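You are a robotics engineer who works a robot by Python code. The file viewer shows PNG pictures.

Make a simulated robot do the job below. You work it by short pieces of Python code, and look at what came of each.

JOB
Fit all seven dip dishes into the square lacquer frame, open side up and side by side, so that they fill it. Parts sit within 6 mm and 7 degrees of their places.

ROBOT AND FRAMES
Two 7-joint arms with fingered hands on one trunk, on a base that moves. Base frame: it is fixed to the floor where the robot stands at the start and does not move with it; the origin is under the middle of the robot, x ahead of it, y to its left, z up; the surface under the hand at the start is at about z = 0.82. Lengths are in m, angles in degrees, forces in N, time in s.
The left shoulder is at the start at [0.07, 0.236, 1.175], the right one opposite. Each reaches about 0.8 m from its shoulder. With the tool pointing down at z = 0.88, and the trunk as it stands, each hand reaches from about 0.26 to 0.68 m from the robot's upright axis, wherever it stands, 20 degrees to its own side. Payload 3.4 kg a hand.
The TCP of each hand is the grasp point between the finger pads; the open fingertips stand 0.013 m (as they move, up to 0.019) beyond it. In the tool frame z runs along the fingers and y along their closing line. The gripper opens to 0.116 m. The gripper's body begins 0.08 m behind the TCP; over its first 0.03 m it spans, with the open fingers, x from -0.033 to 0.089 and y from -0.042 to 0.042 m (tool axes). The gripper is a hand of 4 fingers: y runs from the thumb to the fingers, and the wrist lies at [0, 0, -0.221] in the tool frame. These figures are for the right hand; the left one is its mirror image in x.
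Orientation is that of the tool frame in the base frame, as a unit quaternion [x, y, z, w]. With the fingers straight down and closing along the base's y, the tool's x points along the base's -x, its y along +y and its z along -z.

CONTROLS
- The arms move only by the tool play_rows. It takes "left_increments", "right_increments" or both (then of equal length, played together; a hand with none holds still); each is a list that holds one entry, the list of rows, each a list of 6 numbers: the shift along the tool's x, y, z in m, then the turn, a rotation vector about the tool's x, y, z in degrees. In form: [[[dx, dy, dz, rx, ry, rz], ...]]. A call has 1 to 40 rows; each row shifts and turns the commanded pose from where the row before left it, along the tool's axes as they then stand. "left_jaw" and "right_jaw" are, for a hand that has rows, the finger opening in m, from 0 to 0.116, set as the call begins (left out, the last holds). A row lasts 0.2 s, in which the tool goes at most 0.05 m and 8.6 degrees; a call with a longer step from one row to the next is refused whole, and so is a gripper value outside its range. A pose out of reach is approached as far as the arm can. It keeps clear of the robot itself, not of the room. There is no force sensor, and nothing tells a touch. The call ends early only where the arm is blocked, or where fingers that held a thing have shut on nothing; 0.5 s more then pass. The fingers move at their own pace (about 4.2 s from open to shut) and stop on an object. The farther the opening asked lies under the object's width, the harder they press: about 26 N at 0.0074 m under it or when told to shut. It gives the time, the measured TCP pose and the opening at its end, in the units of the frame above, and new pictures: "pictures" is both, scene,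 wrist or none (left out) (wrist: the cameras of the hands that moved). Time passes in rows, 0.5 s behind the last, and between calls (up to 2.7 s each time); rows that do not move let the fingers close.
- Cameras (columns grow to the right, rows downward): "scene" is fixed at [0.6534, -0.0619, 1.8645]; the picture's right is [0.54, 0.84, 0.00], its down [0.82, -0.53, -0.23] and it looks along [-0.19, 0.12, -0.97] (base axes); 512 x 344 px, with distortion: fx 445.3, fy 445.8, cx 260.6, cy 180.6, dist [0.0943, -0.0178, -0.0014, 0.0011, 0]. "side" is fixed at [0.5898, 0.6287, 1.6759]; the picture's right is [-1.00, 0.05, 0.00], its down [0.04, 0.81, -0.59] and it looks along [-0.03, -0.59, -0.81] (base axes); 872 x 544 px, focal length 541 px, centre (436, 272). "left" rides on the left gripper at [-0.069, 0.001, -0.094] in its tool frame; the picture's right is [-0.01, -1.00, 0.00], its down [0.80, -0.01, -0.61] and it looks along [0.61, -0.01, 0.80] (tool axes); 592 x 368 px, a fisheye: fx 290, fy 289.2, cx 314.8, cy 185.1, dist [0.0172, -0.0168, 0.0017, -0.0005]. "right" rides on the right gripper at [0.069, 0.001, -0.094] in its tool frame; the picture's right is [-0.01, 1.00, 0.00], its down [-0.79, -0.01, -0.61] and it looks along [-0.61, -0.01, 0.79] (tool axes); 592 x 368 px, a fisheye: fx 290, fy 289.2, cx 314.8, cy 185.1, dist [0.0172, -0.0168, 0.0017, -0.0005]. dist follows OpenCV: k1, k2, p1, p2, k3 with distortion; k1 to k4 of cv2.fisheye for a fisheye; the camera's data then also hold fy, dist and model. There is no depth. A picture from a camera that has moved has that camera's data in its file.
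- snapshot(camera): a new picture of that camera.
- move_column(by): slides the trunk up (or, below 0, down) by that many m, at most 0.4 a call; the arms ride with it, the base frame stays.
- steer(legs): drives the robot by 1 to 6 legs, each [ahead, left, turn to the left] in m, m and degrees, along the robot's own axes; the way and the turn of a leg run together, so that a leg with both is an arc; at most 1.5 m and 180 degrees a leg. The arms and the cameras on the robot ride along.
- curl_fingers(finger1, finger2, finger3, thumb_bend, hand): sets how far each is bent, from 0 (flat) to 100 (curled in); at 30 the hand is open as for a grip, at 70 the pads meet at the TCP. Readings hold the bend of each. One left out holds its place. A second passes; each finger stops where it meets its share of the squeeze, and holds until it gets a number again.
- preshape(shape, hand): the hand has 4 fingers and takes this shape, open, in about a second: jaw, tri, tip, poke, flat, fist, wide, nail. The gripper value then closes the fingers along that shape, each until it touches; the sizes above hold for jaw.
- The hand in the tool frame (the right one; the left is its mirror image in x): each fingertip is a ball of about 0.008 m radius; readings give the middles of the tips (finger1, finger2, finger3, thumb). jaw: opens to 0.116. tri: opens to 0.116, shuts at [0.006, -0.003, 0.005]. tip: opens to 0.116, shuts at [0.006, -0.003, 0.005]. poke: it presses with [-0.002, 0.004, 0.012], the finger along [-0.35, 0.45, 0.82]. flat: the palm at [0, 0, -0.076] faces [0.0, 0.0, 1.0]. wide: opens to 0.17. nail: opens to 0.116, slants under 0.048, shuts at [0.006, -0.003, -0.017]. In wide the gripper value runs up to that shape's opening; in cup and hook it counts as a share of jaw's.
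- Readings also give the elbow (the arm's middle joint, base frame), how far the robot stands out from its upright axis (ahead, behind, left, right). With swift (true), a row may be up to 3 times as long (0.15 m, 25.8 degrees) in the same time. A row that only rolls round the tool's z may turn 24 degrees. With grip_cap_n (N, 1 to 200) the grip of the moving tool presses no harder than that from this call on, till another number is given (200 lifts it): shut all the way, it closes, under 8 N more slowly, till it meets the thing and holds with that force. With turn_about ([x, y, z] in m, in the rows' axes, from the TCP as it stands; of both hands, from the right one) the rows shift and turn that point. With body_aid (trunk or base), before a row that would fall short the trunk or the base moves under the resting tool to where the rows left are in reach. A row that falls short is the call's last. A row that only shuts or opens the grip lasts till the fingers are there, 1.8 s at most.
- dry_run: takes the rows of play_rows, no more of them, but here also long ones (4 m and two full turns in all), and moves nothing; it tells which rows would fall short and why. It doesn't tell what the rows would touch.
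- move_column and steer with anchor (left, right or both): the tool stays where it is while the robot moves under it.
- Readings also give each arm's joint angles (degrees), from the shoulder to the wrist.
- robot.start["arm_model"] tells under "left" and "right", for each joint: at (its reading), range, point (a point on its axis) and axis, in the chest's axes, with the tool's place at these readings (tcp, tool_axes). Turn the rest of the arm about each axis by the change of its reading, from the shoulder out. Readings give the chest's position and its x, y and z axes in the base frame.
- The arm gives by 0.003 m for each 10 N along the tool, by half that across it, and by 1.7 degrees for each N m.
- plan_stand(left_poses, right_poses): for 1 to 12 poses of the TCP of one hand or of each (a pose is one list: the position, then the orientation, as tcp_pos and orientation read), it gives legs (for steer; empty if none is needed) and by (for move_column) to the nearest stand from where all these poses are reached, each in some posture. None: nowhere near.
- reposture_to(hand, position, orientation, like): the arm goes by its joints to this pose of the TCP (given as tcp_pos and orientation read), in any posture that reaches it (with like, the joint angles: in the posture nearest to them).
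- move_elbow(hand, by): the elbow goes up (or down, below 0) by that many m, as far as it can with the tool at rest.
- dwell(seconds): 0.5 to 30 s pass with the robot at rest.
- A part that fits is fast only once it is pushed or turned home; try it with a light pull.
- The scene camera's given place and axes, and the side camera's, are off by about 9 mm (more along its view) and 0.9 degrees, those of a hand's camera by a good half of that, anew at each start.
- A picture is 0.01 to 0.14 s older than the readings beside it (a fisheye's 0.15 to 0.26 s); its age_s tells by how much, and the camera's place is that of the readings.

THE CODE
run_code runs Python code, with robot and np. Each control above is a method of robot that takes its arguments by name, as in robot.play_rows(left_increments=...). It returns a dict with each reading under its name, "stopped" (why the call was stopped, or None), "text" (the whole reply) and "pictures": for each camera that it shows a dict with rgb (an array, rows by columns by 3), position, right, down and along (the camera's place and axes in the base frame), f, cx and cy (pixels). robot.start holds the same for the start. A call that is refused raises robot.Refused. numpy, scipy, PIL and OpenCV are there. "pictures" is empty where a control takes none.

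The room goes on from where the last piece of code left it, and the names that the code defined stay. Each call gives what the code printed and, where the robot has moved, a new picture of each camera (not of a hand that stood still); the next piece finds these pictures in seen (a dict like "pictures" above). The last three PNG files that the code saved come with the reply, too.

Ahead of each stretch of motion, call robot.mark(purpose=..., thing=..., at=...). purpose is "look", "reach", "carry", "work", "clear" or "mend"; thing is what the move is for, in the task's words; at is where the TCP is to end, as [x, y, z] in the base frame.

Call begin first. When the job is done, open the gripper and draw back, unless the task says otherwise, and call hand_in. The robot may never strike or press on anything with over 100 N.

Request:
begin()

```text
The code runs in /workdir/runs/start0.
clock: 0.0
left_tcp_pos: [0.4605, 0.2458, 1.1399]
left_orientation: [0.0, 1.0, 0.0, 0.0]
left_width: 0.1157
left_shape: jaw
left_bend: [30.0, 30.0, 30.0, 30.0]
left_fingertips: [[-0.0188, 0.0657, 0.0043], [0.0193, 0.0657, 0.0048], [0.0185, -0.0663, 0.0056], [-0.0188, -0.066, 0.0051]]
left_joint angles: [103.2, 51.0, -73.7, 95.8, -78.1, 115.2, -41.3]
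left_elbow: [0.2569, 0.4296, 1.2274]
right_tcp_pos: [0.555, -0.1298, 1.1481]
right_orientation: [0.001, 1.0, 0.0, 0.0]
right_width: 0.1158
right_shape: jaw
right_bend: [30.0, 30.0, 30.0, 30.0]
right_fingertips: [[0.0191, 0.0658, 0.0047], [-0.0188, 0.0666, 0.0047], [-0.0186, -0.0659, 0.0056], [0.0186, -0.065, 0.0051]]
right_joint angles: [102.5, 18.7, -71.3, 59.8, -91.0, 115.3, 133.0]
right_elbow: [0.3285, -0.2989, 1.242]
trunk travel left (down, up): [-0.682, 0.258]
robot x, y, heading: [0.0036, 0.0017, 0.1]
stands out: [0.605, 0.263, 0.504, 0.372]
chest position: [0.0054, 0.0012, 1.1749]
chest axes: [[1.0, 0.0, -0.0032], [0.0, 1.0, -0.0006], [0.0032, 0.0006, 1.0]]
at 0 s; pictures: scene, right, left, side
```

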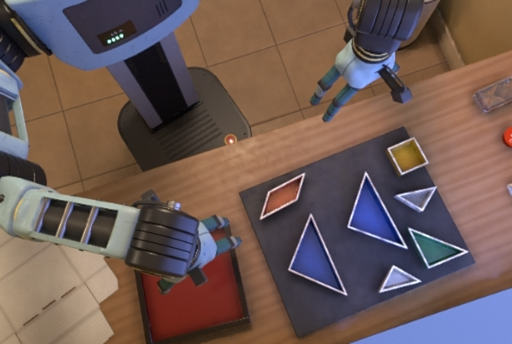

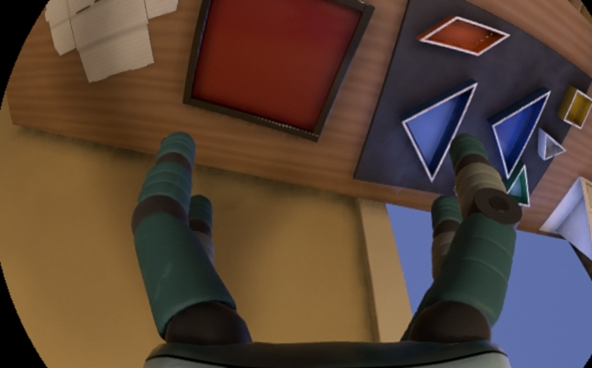

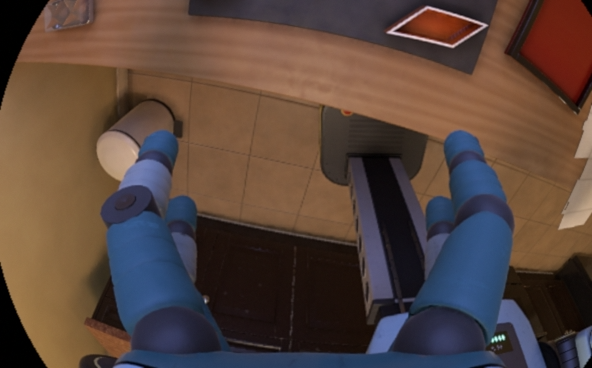

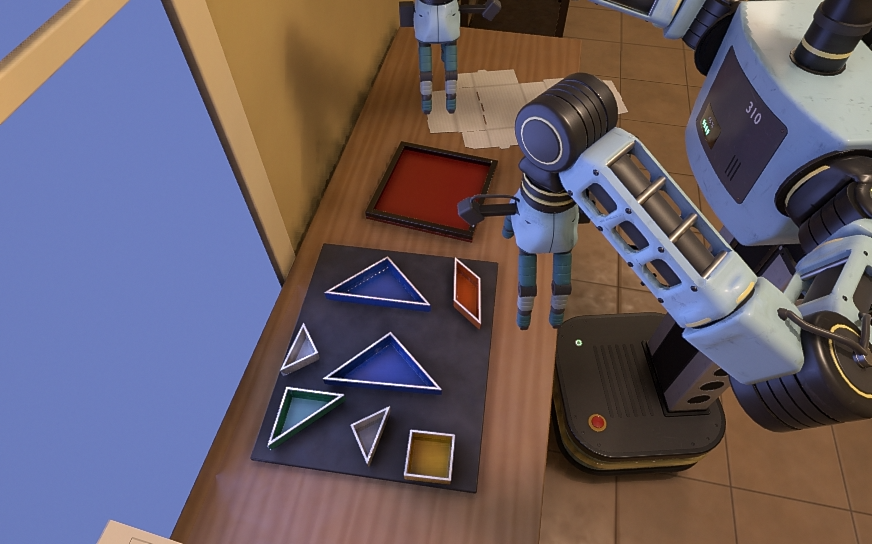

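```python
import cv2, json
from PIL import Image
print(robot.start.keys())
for k,v in robot.start.items():
    if k not in('pictures','text'): print(k, v)
P0=robot.start['pictures']
for c,p in P0.items():
    print(c,{k:(v if k!='rgb' else v.shape) for k,v in p.items()})
    Image.fromarray(p['rgb']).save(f'{c}0.png')
def crop(rgb,x0,y0,x1,y1,s,name):
    im=Image.fromarray(rgb[y0:y1,x0:x1]).resize(((x1-x0)*s,(y1-y0)*s),Image.BICUBIC); im.save(name)
crop(P0['side']['rgb'],240,120,540,500,4,'a.png')
crop(P0['scene']['rgb'],120,110,490,344,4,'b.png')
crop(P0['right']['rgb'],170,0,592,230,3,'c.png')
```

```text
dict_keys(['stopped', 'text', 'clock', 'left_tcp_pos', 'left_orientation', 'left_width', 'left_shape', 'left_bend', 'left_fingertips', 'left_joint angles', 'left_elbow', 'right_tcp_pos', 'right_orientation', 'right_width', 'right_shape', 'right_bend', 'right_fingertips', 'right_joint angles', 'right_elbow', 'trunk travel left (down, up)', 'robot x, y, heading', 'stands out', 'chest position', 'chest axes', 'pictures', 'arm_model'])
stopped None
clock 0.0
left_tcp_pos [0.4605, 0.2458, 1.1399]
left_orientation [0.0, 1.0, 0.0, 0.0]
left_width 0.1157
left_shape jaw
left_bend [30.0, 30.0, 30.0, 30.0]
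left_fingertips [[-0.0188, 0.0657, 0.0043], [0.0193, 0.0657, 0.0048], [0.0185, -0.0663, 0.0056], [-0.0188, -0.066, 0.0051]]
left_joint angles [103.2, 51.0, -73.7, 95.8, -78.1, 115.2, -41.3]
left_elbow [0.2569, 0.4296, 1.2274]
right_tcp_pos [0.555, -0.1298, 1.1481]
right_orientation [0.001, 1.0, 0.0, 0.0]
right_width 0.1158
right_shape jaw
right_bend [30.0, 30.0, 30.0, 30.0]
right_fingertips [[0.0191, 0.0658, 0.0047], [-0.0188, 0.0666, 0.0047], [-0.0186, -0.0659, 0.0056], [0.0186, -0.065, 0.0051]]
right_joint angles [102.5, 18.7, -71.3, 59.8, -91.0, 115.3, 133.0]
right_elbow [0.3285, -0.2989, 1.242]
trunk travel left (down, up) [-0.682, 0.258]
robot x, y, heading [0.0036, 0.0017, 0.1]
stands out [0.605, 0.263, 0.504, 0.372]
chest position [0.0054, 0.0012, 1.1749]
chest axes [[1.0, 0.0, -0.0032], [0.0, 1.0, -0.0006], [0.0032, 0.0006, 1.0]]
arm_model {'left': {'at': [103.21, 51.0, -73.65, 95.77, -78.1, 115.24, -41.34], 'range': [[-66.0, 170.0], [-23.0, 147.0], [-147.0, 147.0], [2.0, 144.0], [-164.0, 164.0], [-115.0, 115.0], [-172.0, 172.0]], 'point': [[0.0662, 0.1685, 0.0004], [0.0662, 0.2354, 0.0004], [0.1164, 0.2992, 0.0124], [0.2526, 0.4306, 0.0532], [0.3297, 0.3851, 0.1004], [0.4526, 0.2449, 0.189], [0.4529, 0.245, 0.134]], 'axis': [[0.0, -1.0, -0.0006], [-0.2316, -0.0006, 0.9728], [-0.6121, -0.7771, -0.1462], [0.4351, -0.1766, -0.8829], [-0.5955, 0.6791, -0.4292], [0.7506, 0.6608, 0.0042], [-0.0053, -0.0004, 1.0]], 'slides': [False, False, False, False, False, False, False], 'tcp': [0.4538, 0.245, -0.0325], 'tool_axes': [[-1.0, -0.0002, -0.0053], [-0.0002, 1.0, 0.0004], [0.0053, 0.0004, -1.0]]}, 'right': {'at': [102.47, 18.67, -71.33, 59.85, -90.99, 115.28, 132.97], 'range': [[-66.0, 170.0], [-23.0, 147.0], [-147.0, 147.0], [2.0, 144.0], [-164.0, 164.0], [-115.0, 115.0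], [-172.0, 172.0]], 'point': [[0.0662, -0.1699, 0.0002], [0.0662, -0.2368, 0.0002], [0.1421, -0.2631, 0.0172], [0.3255, -0.2986, 0.0677], [0.4092, -0.2597, 0.1094], [0.5453, -0.1328, 0.1986], [0.5457, -0.1328, 0.1436]], 'axis': [[0.0, -1.0, -0.0006], [0.219, 0.0006, -0.9757], [0.9244, -0.3202, 0.2073], [-0.3075, -0.3039, 0.9017], [0.6595, 0.6151, 0.4321], [-0.6805, 0.7327, -0.0043], [0.007, 0.0007, -1.0]], 'slides': [False, False, False, False, False, False, False], 'tcp': [0.5469, -0.1327, -0.0228], 'tool_axes': [[-1.0, 0.0014, -0.007], [0.0014, 1.0, 0.0007], [0.007, 0.0007, -1.0]]}}
scene {'position': array([ 0.6534, -0.0619,  1.8645]), 'right': array([0.5402, 0.8415, 0.    ]), 'down': array([ 0.8192, -0.5259, -0.2285]), 'along': array([-0.1923,  0.1235, -0.9735]), 'f': 445.3, 'cx': 260.6, 'cy': 180.6, 'fy': 445.8, 'dist': array([ 0.0943, -0.0178, -0.0014,  0.0011,  0.    ]), 'model': 'radial', 'age_s': 0.03, 'rgb': (344, 512, 3)}
right {'position': array([ 0.4844, -0.1307,  1.2429]), 'right': array([ 0.0114,  0.9999, -0.0014]), 'down': array([ 0.7946, -0.0082,  0.607 ]), 'along': array([ 0.607 , -0.008 , -0.7946]), 'f': 290.0, 'cx': 314.8, 'cy': 185.1, 'fy': 289.2, 'dist': array([ 0.0172, -0.0168,  0.0017, -0.0005]), 'model': 'fisheye', 'age_s': 0.215, 'rgb': (368, 592, 3)}
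left {'position': array([0.531 , 0.2477, 1.2337]), 'right': array([ 0.0096, -1.    ,  0.0027]), 'down': array([-0.7933, -0.0059,  0.6088]), 'along': array([-0.6087, -0.008 , -0.7934]), 'f': 290.0, 'cx': 314.8, 'cy': 185.1, 'fy': 289.2, 'dist': array([ 0.0172, -0.0168,  0.0017, -0.0005]), 'model': 'fisheye', 'age_s': 0.216, 'rgb': (368, 592, 3)}
side {'position': array([0.5898, 0.6287, 1.6759]), 'right': array([-0.9985,  0.0538,  0.    ]), 'down': array([ 0.0434,  0.8054, -0.5911]), 'along': array([-0.0318, -0.5903, -0.8066]), 'f': 540.7, 'cx': 436.0, 'cy': 272.0, 'age_s': 0.019, 'rgb': (544, 872, 3)}
at 0 s; pictures: a.png, b.png, c.png
```

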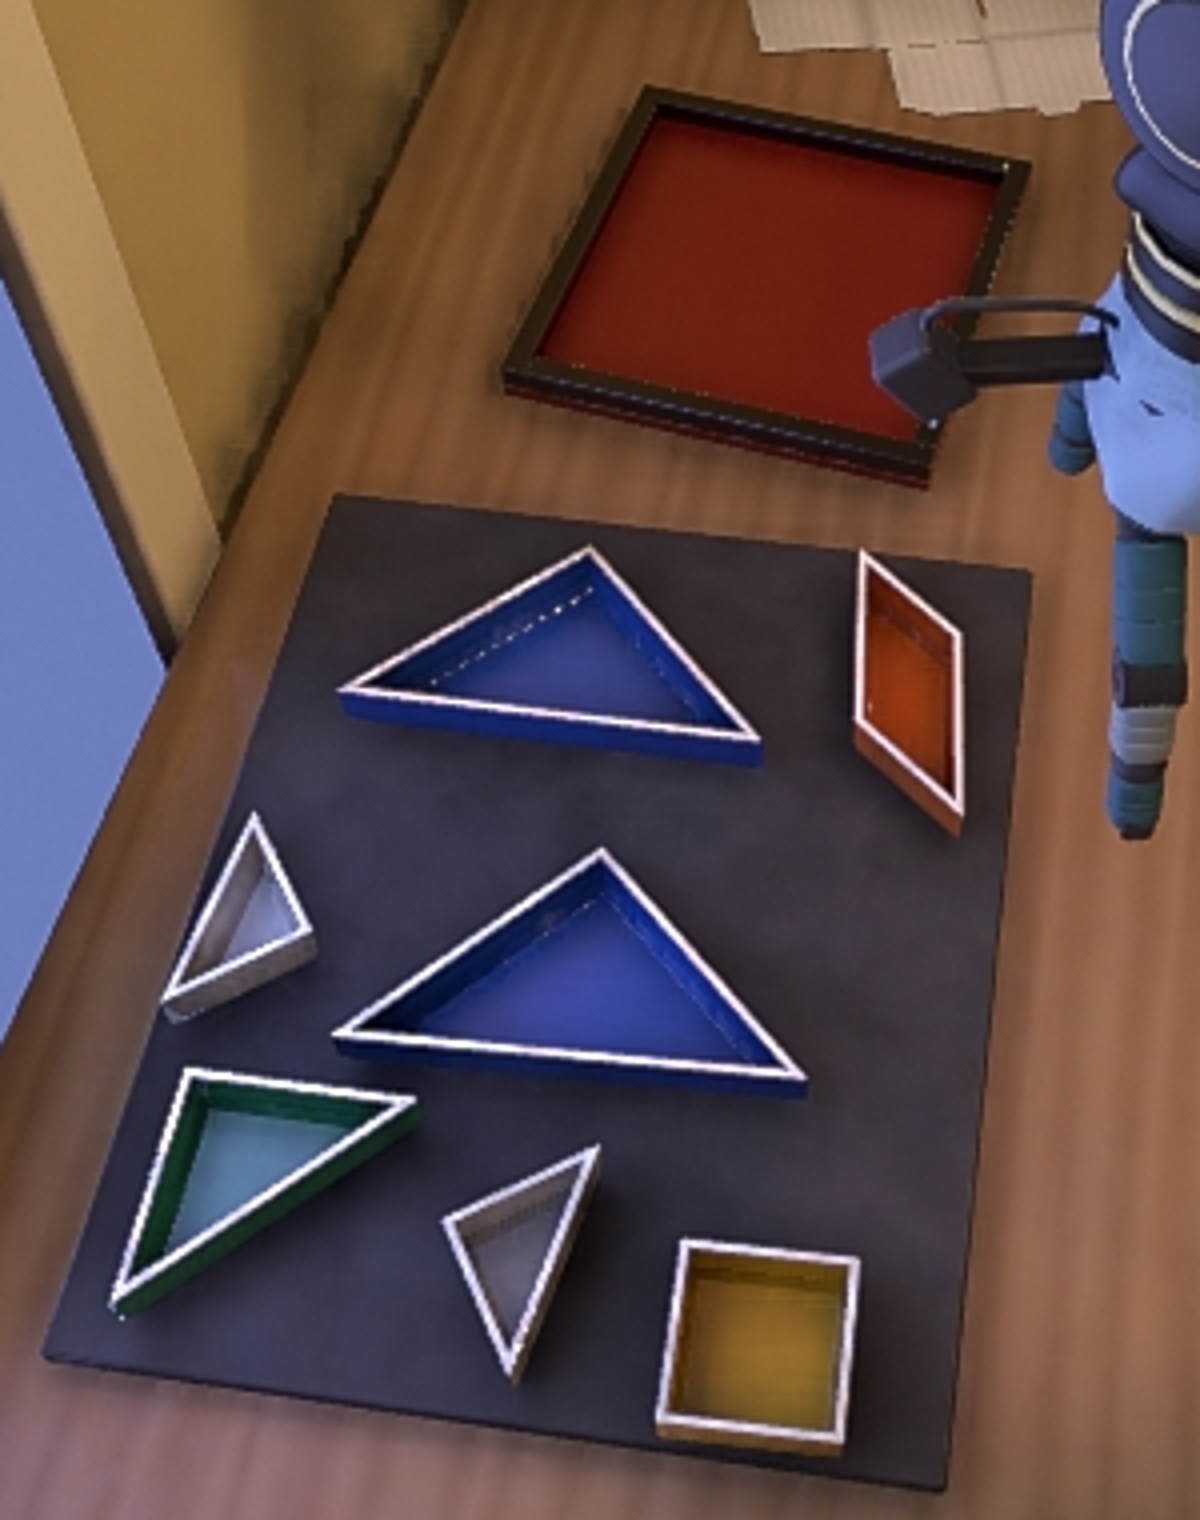

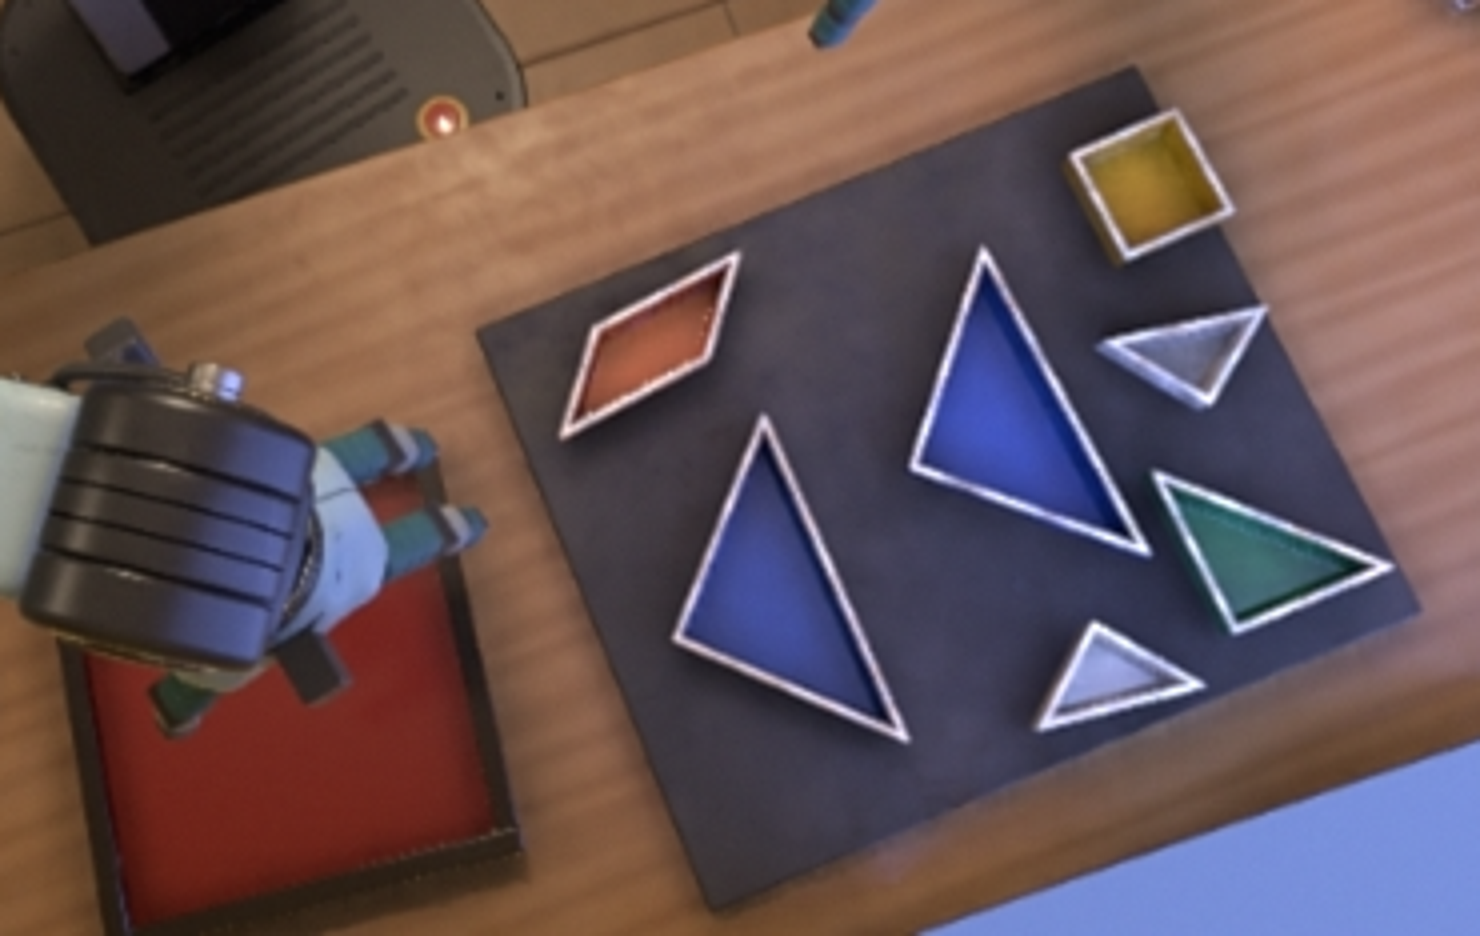

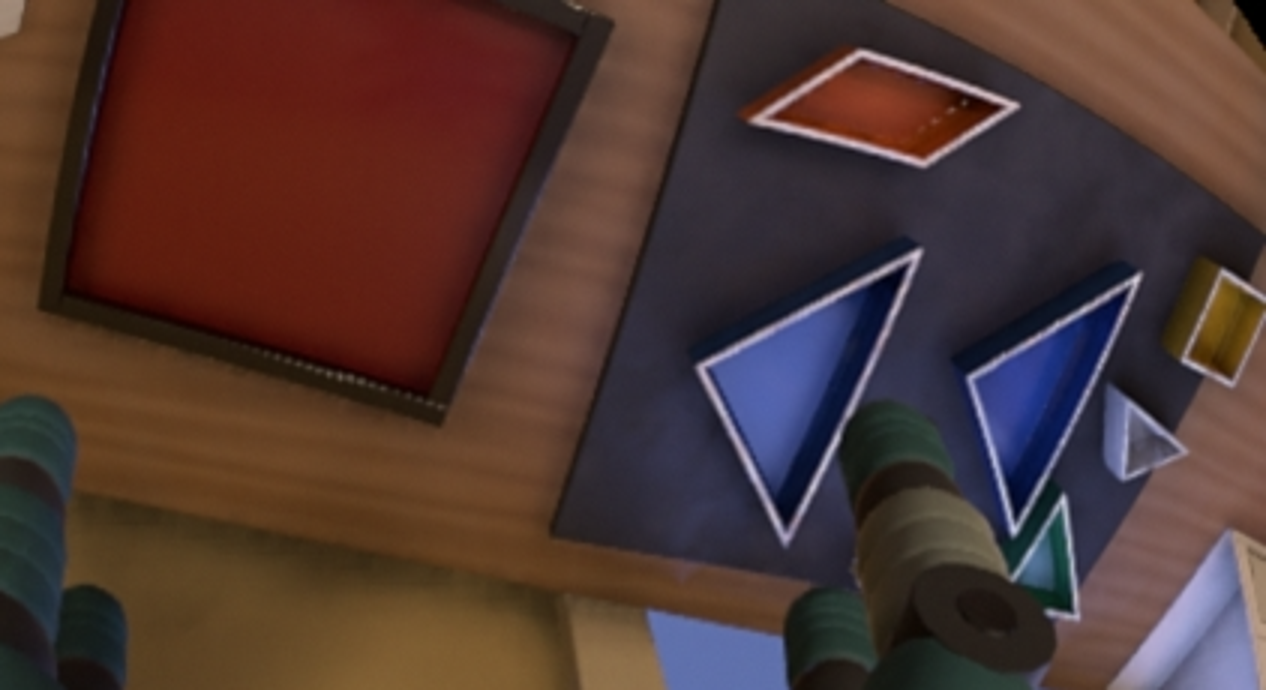

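```python
from scipy.spatial.transform import Rotation as Rot
from scipy.optimize import least_squares
np.set_printoptions(precision=4,suppress=True,linewidth=160)
def camof(p):
    R=np.array([p['right'],p['down'],p['along']],float).T
    U,_,Vt=np.linalg.svd(R); R=U@Vt
    return dict(R=R,t=np.array(p['position'],float),fx=p['f'],fy=p.get('fy',p['f']),cx=p['cx'],cy=p['cy'],dist=np.array(p.get('dist',[0]*5),float),model=p.get('model','pin'))
def proj(c,X):
    X=np.atleast_2d(X); Y=(X-c['t'])@c['R']; d=c['dist']
    if c['model']=='fisheye':
        r=np.hypot(Y[:,0],Y[:,1]); th=np.arctan2(r,Y[:,2])
        td=th*(1+d[0]*th**2+d[1]*th**4+d[2]*th**6+d[3]*th**8); s=td/np.maximum(r,1e-12)
        x=Y[:,0]*s;y=Y[:,1]*s
    else:
        x=Y[:,0]/Y[:,2];y=Y[:,1]/Y[:,2]
        if c['model']=='radial':
            r2=x*x+y*y;k=1+d[0]*r2+d[1]*r2**2+d[4]*r2**3
            x,y=x*k+2*d[2]*x*y+d[3]*(r2+2*x*x), y*k+d[2]*(r2+2*y*y)+2*d[3]*x*y
    return np.c_[c['fx']*x+c['cx'],c['fy']*y+c['cy']]
def rays(c,uv):
    uv=np.atleast_2d(np.array(uv,float)); K=np.array([[c['fx'],0,c['cx']],[0,c['fy'],c['cy']],[0,0,1]])
    if c['model']=='fisheye':
        x=(uv[:,0]-c['cx'])/c['fx'];y=(uv[:,1]-c['cy'])/c['fy'];td=np.hypot(x,y);th=td.copy();d=c['dist']
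        for _ in range(20): th=td/(1+d[0]*th**2+d[1]*th**4+d[2]*th**6+d[3]*th**8)
        s=np.sin(th)/np.maximum(td,1e-12); v=np.c_[x*s,y*s,np.cos(th)]
    else:
        n=cv2.undistortPoints(uv.reshape(-1,1,2),K,c['dist']).reshape(-1,2); v=np.c_[n,np.ones(len(n))]
        v/=np.linalg.norm(v,axis=1)[:,None]
    return v@c['R'].T
def onz(c,uv,z):
    v=rays(c,uv); return c['t']+v*((z-c['t'][2])/v[:,2])[:,None]
def tri(obs):
    A=np.zeros((3,3));b=np.zeros(3)
    for c,uv in obs:
        v=rays(c,uv)[0];M=np.eye(3)-np.outer(v,v);A+=M;b+=M@c['t']
    X=np.linalg.solve(A,b); return X,[np.linalg.norm(proj(c,X)[0]-uv) for c,uv in obs]
C0={k:camof(p) for k,p in P0.items()}
sd=lambda X,Y:np.array([240+X/4,120+Y/4]); sc=lambda X,Y:np.array([120+X/4,110+Y/4]); rt=lambda X,Y:np.array([170+X/3,Y/3])
O={
'A0':dict(side=sd(590,543),scene=sc(673,640),right=rt(696,365)),
'A1':dict(side=sd(336,690),scene=sc(909,743),right=rt(786,547)),
'A2':dict(side=sd(763,742),scene=sc(763,412),right=rt(922,247)),
'B0':dict(side=sd(602,846),scene=sc(909,469),right=rt(966,376)),
'B1':dict(side=sd(330,1036),scene=sc(1152,556),right=rt(1014,537)),
'B2':dict(side=sd(808,1081),scene=sc(983,245),right=rt(1142,271)),
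'P0':dict(side=sd(861,548),scene=sc(559,439),right=rt(750,122),left=np.array([488,25.5])),
'P1':dict(side=sd(855,720),scene=sc(709,361),right=rt(926,167),left=np.array([427,6.])),
'P2':dict(side=sd(963,817),scene=sc(741,251),right=rt(1021,104),left=np.array([387,32.])),
'P3':dict(side=sd(963,632),scene=sc(593,327),right=rt(861,49),left=np.array([452,47.5])),
'S0':dict(side=sd(312,932),scene=sc(1094,621)),
'S1':dict(side=sd(254,812),scene=sc(1035,731)),
'S2':dict(side=sd(162,1003),scene=sc(1207,686)),
'G0':dict(side=sd(187,1068),scene=sc(1233,634),right=rt(1079,618)),
'G1':dict(side=sd(112,1308),scene=sc(1394,567)),
'G2':dict(side=sd(418,1098),scene=sc(1154,470)),
'T0':dict(side=sd(443,1220),scene=sc(1208,406)),
'T1':dict(side=sd(512,1378),scene=sc(1269,305)),
'T2':dict(side=sd(600,1144),scene=sc(1101,346)),
'Q0':dict(side=sd(681,1240),scene=sc(1126,260),right=rt(1182,361)),
'Q1':dict(side=sd(657,1421),scene=sc(1236,210),right=rt(1232,387)),
'Q2':dict(side=sd(843,1436),scene=sc(1178,109)),
'Q3':dict(side=sd(860,1257),scene=sc(1069,155),right=rt(1222,269)),
'M0':dict(side=sd(335,493),scene=sc(715,910),right=rt(553,533)),
'M1':dict(side=sd(1033,571),scene=sc(476,331),left=np.array([472,73.5])),
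'M2':dict(side=sd(945,1488),scene=sc(1135,65),left=np.array([189,14.])),
'M3':dict(side=sd(44,1353),scene=sc(1421,608)),
'F0':dict(side=sd(646,86),right=rt(38,308)),
'F1':dict(side=sd(503,368),scene=sc(522,852),right=rt(443,424)),
'F2':dict(side=sd(930,455),right=rt(613,20),left=np.array([506,52.])),
}
del O['G0']['right']
X0={}
for k,o in O.items():
    X,e=tri([(C0[c],uv) for c,uv in o.items()]); X0[k]=X; print(k,X,np.round(e,1))
crop(P0['left']['rgb'],370,0,592,130,6,'a.png')
```

```text
A0 [ 0.6536 -0.0012  0.871 ] [3.4 4.2 4.6]
A1 [0.7675 0.0742 0.8668] [3.3 4.8 4.5]
A2 [0.5796 0.1113 0.8667] [4.8 3.6 6.5]
B0 [0.6499 0.1604 0.8655] [4.4 4.3 5.7]
B1 [0.7601 0.2426 0.8637] [4.4 5.3 5.1]
B2 [0.5696 0.272  0.8634] [5.7 3.9 6.5]
P0 [0.527  0.0099 0.8673] [4.6 2.7 7.7 5.7]
P1 [0.5363 0.1044 0.8659] [4.4 3.  7.7 5.8]
P2 [0.4942 0.1554 0.8654] [4.7 2.8 7.9 4.4]
P3 [0.4849 0.0608 0.8668] [5.2 2.3 8.5 5.2]
S0 [0.7657 0.2014 0.8809] [3.  2.4]
S1 [0.7951 0.1413 0.8789] [2.8 2.4]
S2 [0.8236 0.2305 0.8815] [3.2 2.6]
G0 [0.8102 0.2589 0.8809] [2.9 2.3]
G1 [0.8276 0.3525 0.8793] [3.  2.2]
G2 [0.7183 0.2772 0.8823] [2.9 2.1]
T0 [0.7066 0.325  0.8777] [2.5 1.8]
T1 [0.679  0.3865 0.8809] [2.7 1.8]
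T2 [0.6477 0.2972 0.8757] [2.8 2. ]
Q0 [0.6212 0.3342 0.8634] [5.3 4.2 5.8]
Q1 [0.6322 0.4018 0.8629] [6.1 5.2 6.3]
Q2 [0.5607 0.4136 0.8827] [2.4 1.5]
Q3 [0.5542 0.3449 0.8641] [6.  3.9 6.5]
M0 [ 0.7807 -0.0602  0.8411] [3.1 5.6 4.1]
M1 [0.4424 0.0098 0.8447] [3.8 2.9 2.4]
M2 [0.5205 0.4224 0.8404] [0.9 3.4 5. ]
M3 [0.857  0.3602 0.8563] [2.5 1.9]
F0 [ 0.6154 -0.3201  0.8764] [0.1 0.2]
F1 [ 0.6983 -0.1265  0.8577] [3.1 4.4 2.5]
F2 [ 0.4877 -0.0525  0.8492] [6.8 7.  8.2]
at 0 s; pictures: a.png
```

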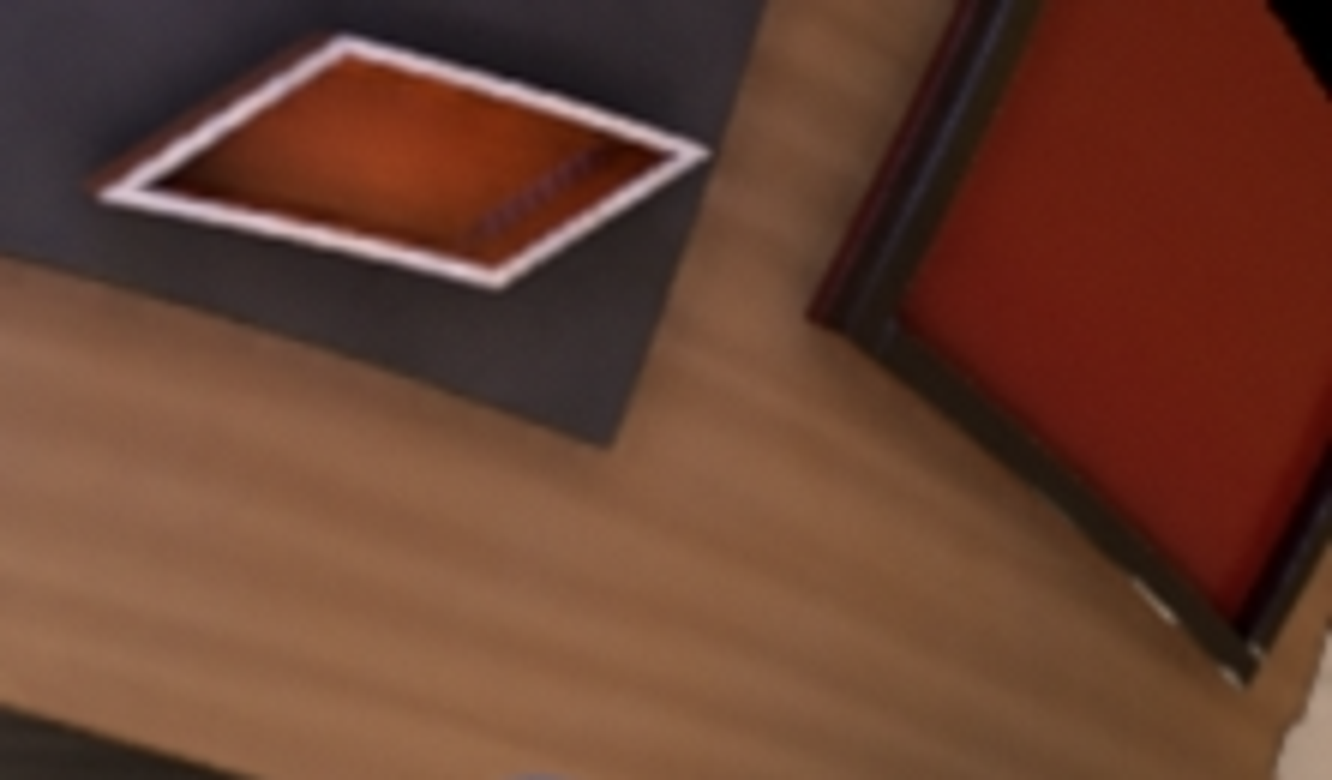

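```python
S=robot.start
def Tof(r,h): return np.array(r[h+'_tcp_pos'],float),Rot.from_quat(r[h+'_orientation']).as_matrix()
from PIL import ImageDraw
def show(rgb,box,s,name,polys=(),pts=()):
    x0,y0,x1,y1=box
    im=Image.fromarray(rgb[y0:y1,x0:x1]).resize((int((x1-x0)*s),int((y1-y0)*s)),Image.BICUBIC); d=ImageDraw.Draw(im)
    for uv,col in polys:
        q=[((u+.5-x0)*s,(v+.5-y0)*s) for u,v in uv]; d.line(q,fill=col,width=1)
    for (u,v),r,col in pts:
        X,Y=(u+.5-x0)*s,(v+.5-y0)*s; d.ellipse([X-r*s,Y-r*s,X+r*s,Y+r*s],outline=col)
    if name: im.save(name)
    return im
def tipsW(r,h):
    p,R=Tof(r,h); return p+np.array(r[h+'_fingertips'])@R.T
def tippts(c,r,h):
    T=tipsW(r,h); return [(uv,0.008*c['fx']/np.linalg.norm(X-c['t']),'red') for uv,X in zip(proj(c,T),T)]
show(P0['side']['rgb'],(390,0,620,340),4,'a.png',pts=tippts(C0['side'],S,'left')+tippts(C0['side'],S,'right'))
show(P0['scene']['rgb'],(130,20,430,310),4,'b.png',pts=tippts(C0['scene'],S,'left')+tippts(C0['scene'],S,'right'))
i1=show(P0['right']['rgb'],(0,0,592,368),2,None,pts=tippts(C0['right'],S,'right'))
i2=show(P0['left']['rgb'],(0,0,592,368),2,None,pts=tippts(C0['left'],S,'left'))
Image.fromarray(np.vstack([np.array(i1),np.array(i2)])).save('c.png')
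print(onz(C0['side'],[[541,540],[556,330],[580,42],[400,28],[175,540],[285,285]],0.82))
print(onz(C0['scene'],[[60,188],[250,137],[450,72]],0.82))
```

```text
[[ 0.4309  0.4881  0.82  ]
 [ 0.3451  0.1447  0.82  ]
 [ 0.1023 -0.7875  0.82  ]
 [ 0.6137 -0.8891  0.82  ]
 [ 0.957   0.4598  0.82  ]
 [ 0.8485  0.0177  0.82  ]]
[[ 0.2065 -0.3379  0.82  ]
 [ 0.3403  0.1081  0.82  ]
 [ 0.4686  0.6183  0.82  ]]
at 0 s; pictures: a.png, b.png, c.png
```

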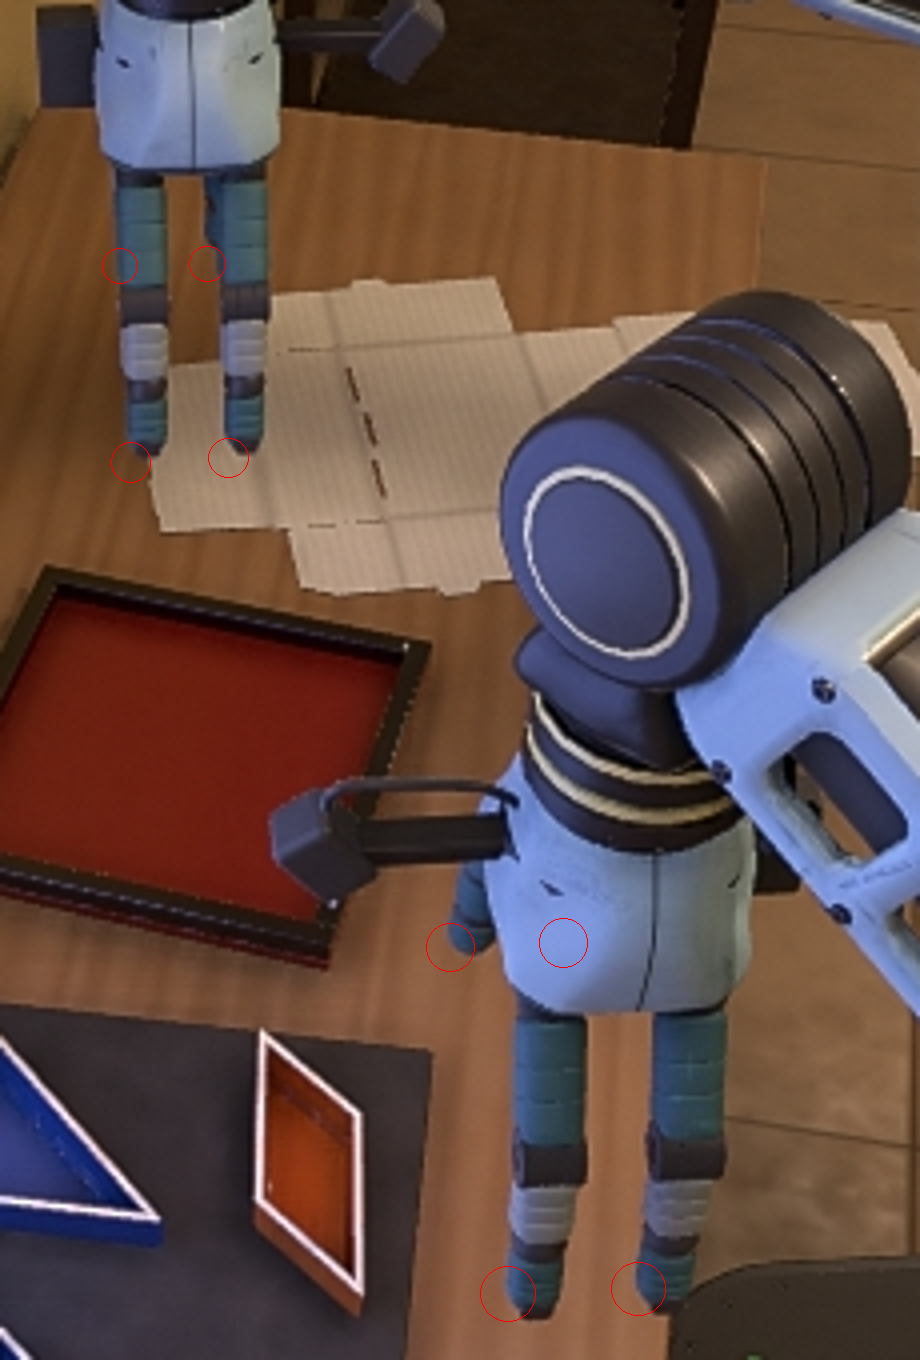

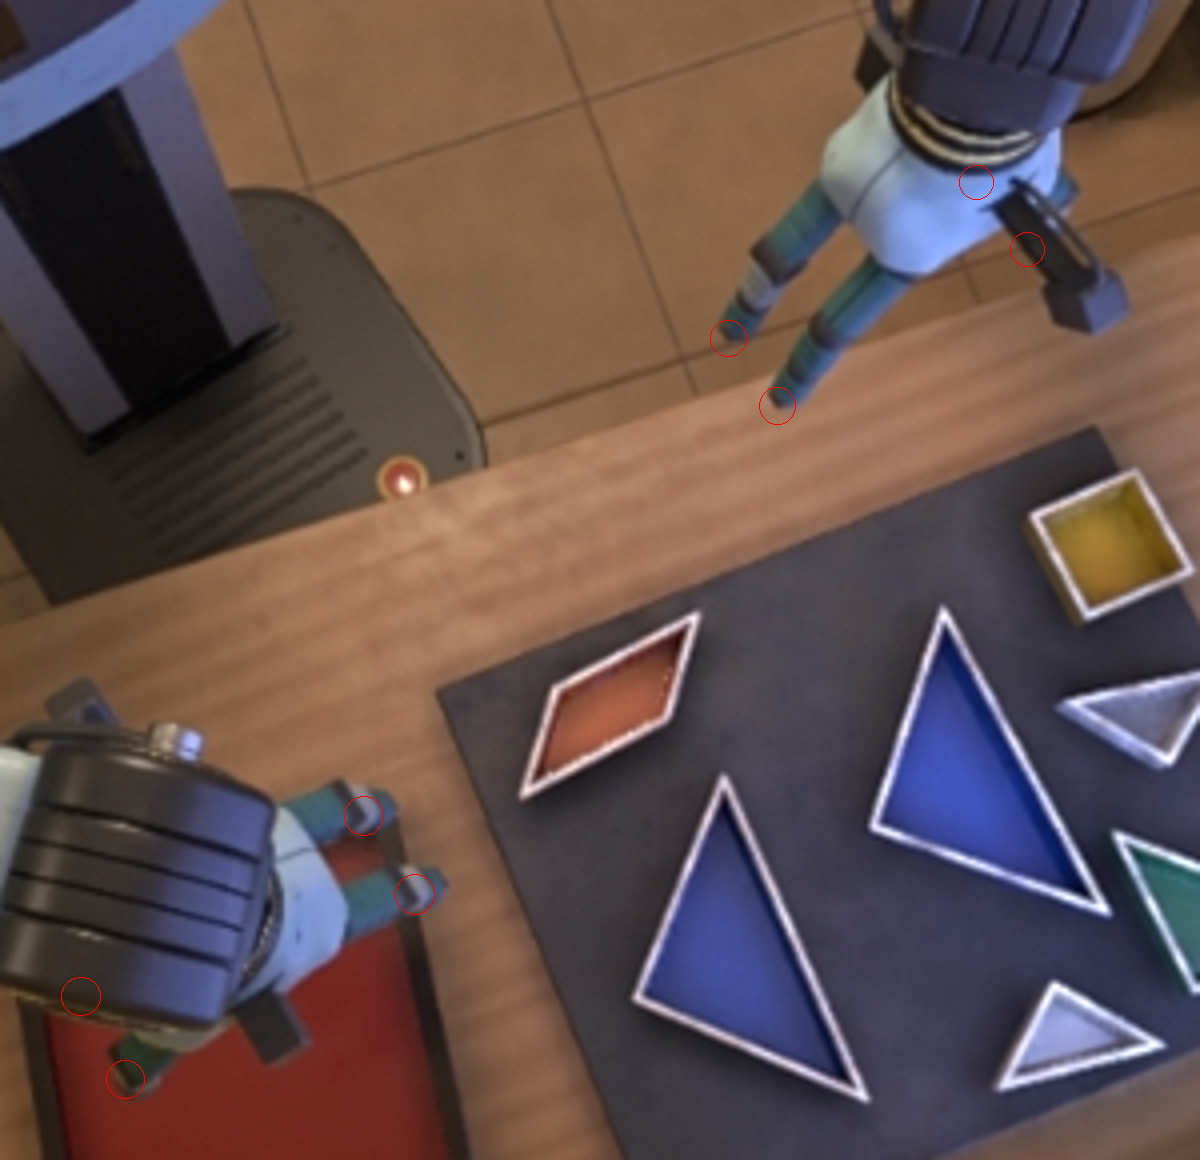

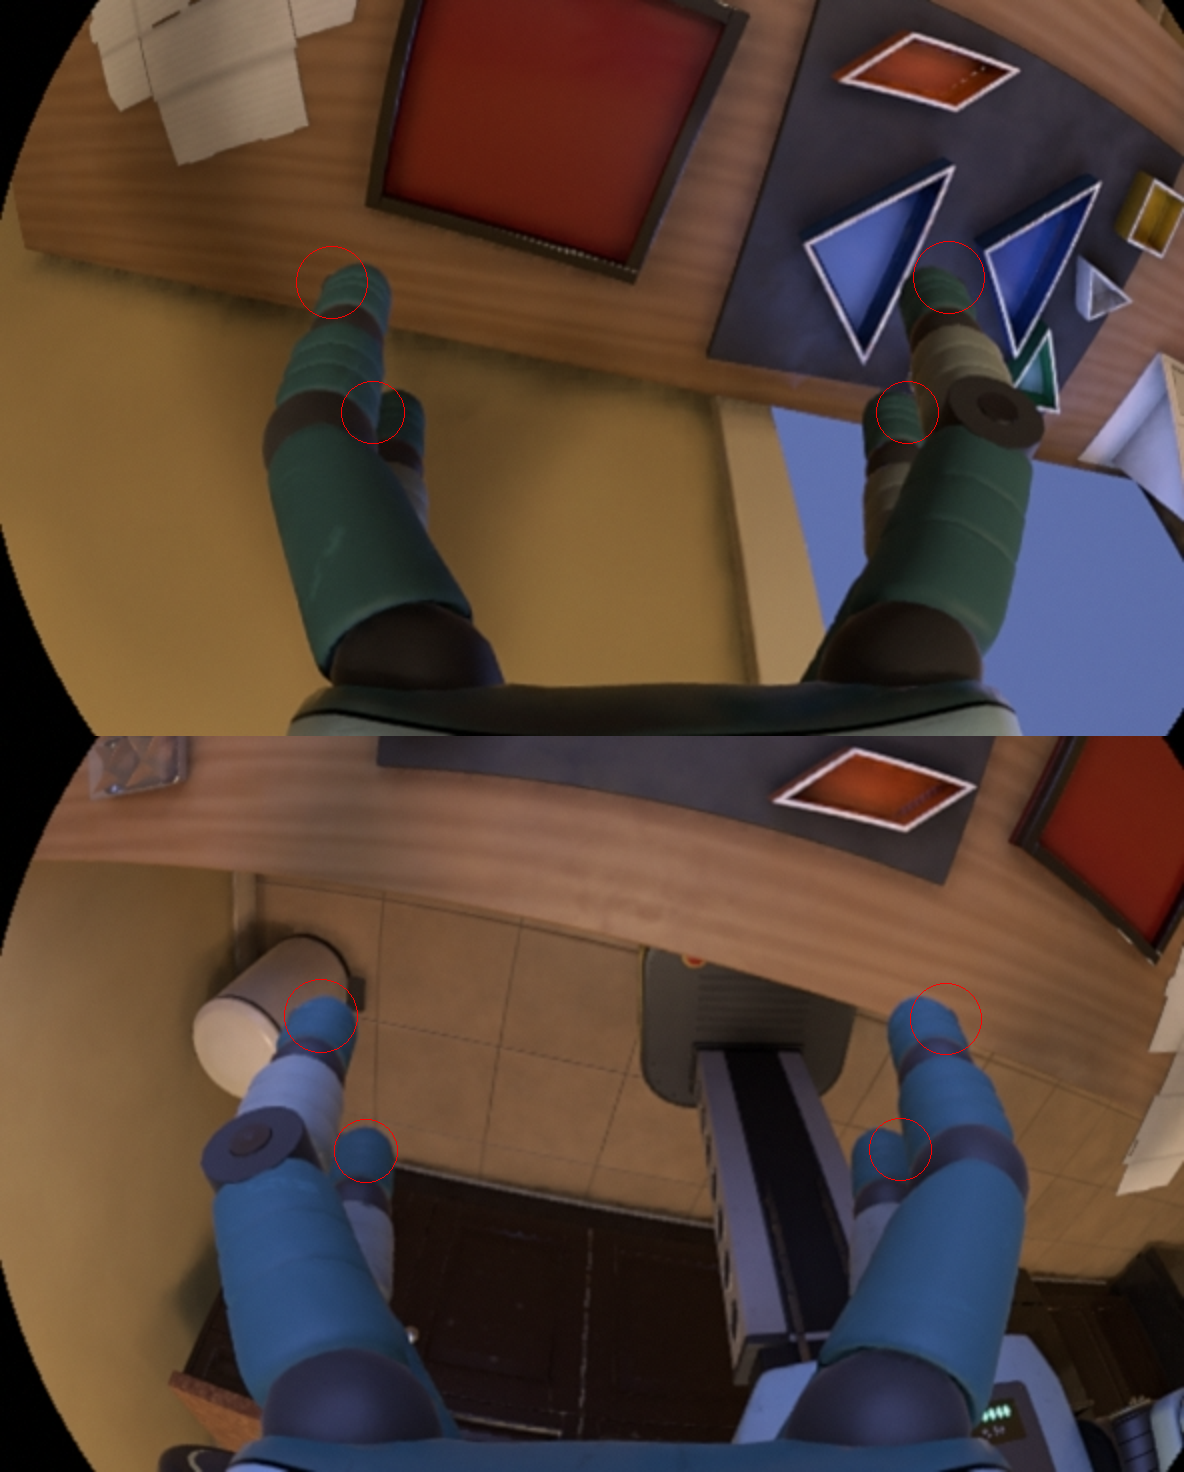

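```python
r2=np.sqrt(2)
# unit shapes (side of the whole square = 1), CCW, vertex 0 = right-angle apex for triangles
def triu(h): return np.array([[0,h/2],[-h/2,0],[h/2,0]],float)-[0,h/6]
UN={'A':triu(1),'B':triu(1),'G':triu(1/r2),'S':triu(.5),'T':triu(.5),
    'Q':np.array([[1,-1],[1,1],[-1,1],[-1,-1]])/r2/4,
    'P':np.array([[0,0],[.5,0],[.75,.25],[.25,.25]])-[.375,.125]}
def inset(V,d):
    n=len(V);out=[]
    for i in range(n):
        a=V[i]-V[i-1];b=V[(i+1)%n]-V[i];a=a/np.linalg.norm(a);b=b/np.linalg.norm(b)
        na=np.array([-a[1],a[0]]);nb=np.array([-b[1],b[0]])
        out.append(V[i]+d*(na+nb)/(1+na@nb))
    return np.array(out)
INS={k:inset(V,1.0)-V for k,V in UN.items()}
def R2(a): return np.array([[np.cos(a),-np.sin(a)],[np.sin(a),np.cos(a)]])
def poly(k,pose,L,d,z):
    V=(UN[k]*L+INS[k]*d)@R2(pose[2]).T+pose[:2]; return np.c_[V,np.full(len(V),z)]
def area(V): return .5*np.sum(V[:,0]*np.roll(V[:,1],-1)-V[:,1]*np.roll(V[:,0],-1))
pose0={}
for k in UN:
    W=np.array([onz(C0['side'],O[f'{k}{i}']['side'],0.86)[0,:2] for i in range(len(UN[k]))])
    c=W.mean(0);U=UN[k];Wc=W-c
    a=np.arctan2(np.sum(U[:,0]*Wc[:,1]-U[:,1]*Wc[:,0]),np.sum(U*Wc))
    pose0[k]=np.r_[c,a]; print(k,area(W)>0,pose0[k],np.linalg.norm(W-np.roll(W,-1,0),axis=1))
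def corr(c,d):
    c=dict(c); c['t']=c['t']+c['R']@d[:3]; c['R']=c['R']@Rot.from_rotvec(d[3:6]).as_matrix(); return c
cams=['scene','side','left','right']; keys=list(UN)
# visible fingertip centres (px, pixel-centre convention)
TO=[('side','left',0,(390+533/4,1283/4)),('side','left',1,(390+665/4,1277/4)),('side','left',3,(390+473/4,930/4)),
    ('side','right',0,(390+243/4,429/4)),('side','right',1,(390+147/4,430/4)),
    ('scene','left',2,(130+740/4,20+325/4)),('scene','left',3,(130+788/4,20+390/4)),
    ('right','right',3,(359/2,294/2)),('right','right',0,(933/2,296/2)),('right','right',2,(399/2,416/2)),('right','right',1,(888/2,418/2)),
    ('left','left',0,(326/2,(1026-736)/2)),('left','left',3,(920/2,(1026-736)/2)),('left','left',1,(369/2,(1153-736)/2)),('left','left',2,(878/2,(1154-736)/2))]
def unp(x):
    D={c:x[6*i:6*i+6] for i,c in enumerate(cams)}; L,d,z=x[24:27]; ft=x[27:29]
    return D,L,d,z,ft,{k:x[29+3*i:32+3*i] for i,k in enumerate(keys)}
SIG={'scene':np.r_[.005,.005,.009,[np.radians(.6)]*3],'side':np.r_[.005,.005,.009,[np.radians(.6)]*3],'left':np.r_[.003,.003,.005,[np.radians(.35)]*3],'right':np.r_[.003,.003,.005,[np.radians(.35)]*3]}
NOMT={'right':np.array([[.019,.066,.005],[-.019,.066,.005],[-.019,-.066,.005],[.019,-.066,.005]])}
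NOMT['left']=NOMT['right']*[-1,1,1]
def tipres(Cc,ft):
    r=[]
    for c,h,i,uv in TO:
        p,R=Tof(S,h);t=NOMT[h][i].copy();t[1]-=np.sign(t[1])*ft[0];t[2]-=ft[1]
        r.append((proj(Cc[c],p+R@t)[0]-(np.array(uv)-.5))/1.2)
    return r
def res(x):
    D,L,d,z,ft,ps=unp(x); Cc={c:corr(C0[c],D[c]) for c in cams}; r=[D[c]/SIG[c] for c in cams]
    for k in keys:
        V=poly(k,ps[k],L,d,z)
        for i in range(len(V)):
            for c,uv in O[f'{k}{i}'].items(): r.append((proj(Cc[c],V[i])[0]-(uv-.5))/0.6)
    r+=tipres(Cc,ft); r.append((ft-[.003,.002])/.003)
    return np.concatenate(r)
x0=np.r_[np.zeros(24),.2,.002,.86,.003,.002,np.concatenate([pose0[k] for k in keys])]
f=least_squares(res,x0,x_scale=.01); D,L,d,z,ft,ps=unp(f.x)
print(f.cost*2,len(f.fun)); 
for c in cams: print(c,D[c][:3],np.degrees(D[c][3:]))
print(L,d,z,ft); 
for k in keys: print(k,ps[k][:2],np.degrees(ps[k][2]))
print(np.sqrt(np.diag(np.linalg.inv(f.jac.T@f.jac)))[24:35])
print(np.array(tipres({c:corr(C0[c],D[c]) for c in cams},ft)).T)
```

```text
A True [0.661  0.0534 2.9455] [0.1398 0.1965 0.1403]
B True [0.6528 0.2204 2.9896] [0.139  0.1961 0.1401]
G True [ 0.7859  0.2872 -2.535 ] [0.0981 0.1365 0.0956]
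S True [0.7951 0.1797 1.2492] [0.0673 0.0946 0.0663]
T True [ 0.6758  0.3294 -1.9271] [0.0678 0.0953 0.0668]
Q True [ 0.5847  0.3694 -0.1511] [0.0681 0.0683 0.0669 0.0691]
P True [0.5023 0.0732 1.4715] [0.0982 0.0685 0.0995 0.0676]
61.90492989205656 182
scene [ 0.0009 -0.0013  0.0089] [-0.3507 -0.4414  0.7995]
side [-0.0031 -0.0012  0.0134] [-0.5209 -0.1984  0.1425]
left [ 0.0026 -0.0004 -0.0068] [ 0.3712 -0.0024 -0.0208]
right [-0.0025 -0.0019 -0.0114] [-0.041   0.1983 -0.606 ]
0.1989591559535461 0.0012050257115306922 0.8582030608111766 [0.0004 0.    ]
A [0.6671 0.0596] 168.7146831834481
B [0.6591 0.2234] 171.3271630646448
G [0.7906 0.289 ] -145.7689195024547
S [0.8    0.1828] 71.25864464407896
T [0.6818 0.3302] -110.40800059881717
Q [0.5919 0.3702] -8.916939517026266
P [0.5111 0.0794] 84.48982244392639
[0.0018 0.0003 0.0027 0.0005 0.0019 0.0011 0.0009 0.0052 0.0011 0.0011 0.0052]
[[-0.0218  0.1532 -0.1348 -0.0238 -0.7682 -0.1725  0.4421  0.536  -0.8485 -0.6006  0.9084  0.6742  0.0838 -0.2622  0.1204]
 [ 0.0698 -0.0346 -0.2599  0.1762  0.7237 -0.771   0.1866 -0.5486  0.022   0.5013  0.2706 -0.9267  0.6203 -0.077   0.8524]]
at 0 s; pictures: none, as the robot has not moved
```

```python
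Cc={c:corr(C0[c],D[c]) for c in cams}
def avg(cam,n=6):
    ps_=[robot.snapshot(camera=cam)['pictures'][cam] for _ in range(n)]
    p=dict(ps_[-1]); p['rgb']=np.mean([q['rgb'].astype(float) for q in ps_],0).round().astype(np.uint8); 
    p['sd']=np.std([q['rgb'].astype(float) for q in ps_],0).mean()
    return p
r=robot.snapshot(camera='side'); print(r.keys(), r['text'])
print(np.abs(r['pictures']['side']['rgb'].astype(float)-P0['side']['rgb']).mean())
def gam(rgb,g=.55): return (255*(rgb/255.)**g).astype(np.uint8)
show(gam(P0['side']['rgb']),(355,132,505,247),10,'a.png')
show(gam(P0['right']['rgb']),(175,0,385,150),7,'b.png')
show(gam(P0['side']['rgb']),(315,320,485,500),8,'c.png')
```

```text
dict_keys(['stopped', 'text', 'taken', 'pictures']) taken
0.7968047310667387
at 0 s; pictures: a.png, b.png, c.png
```

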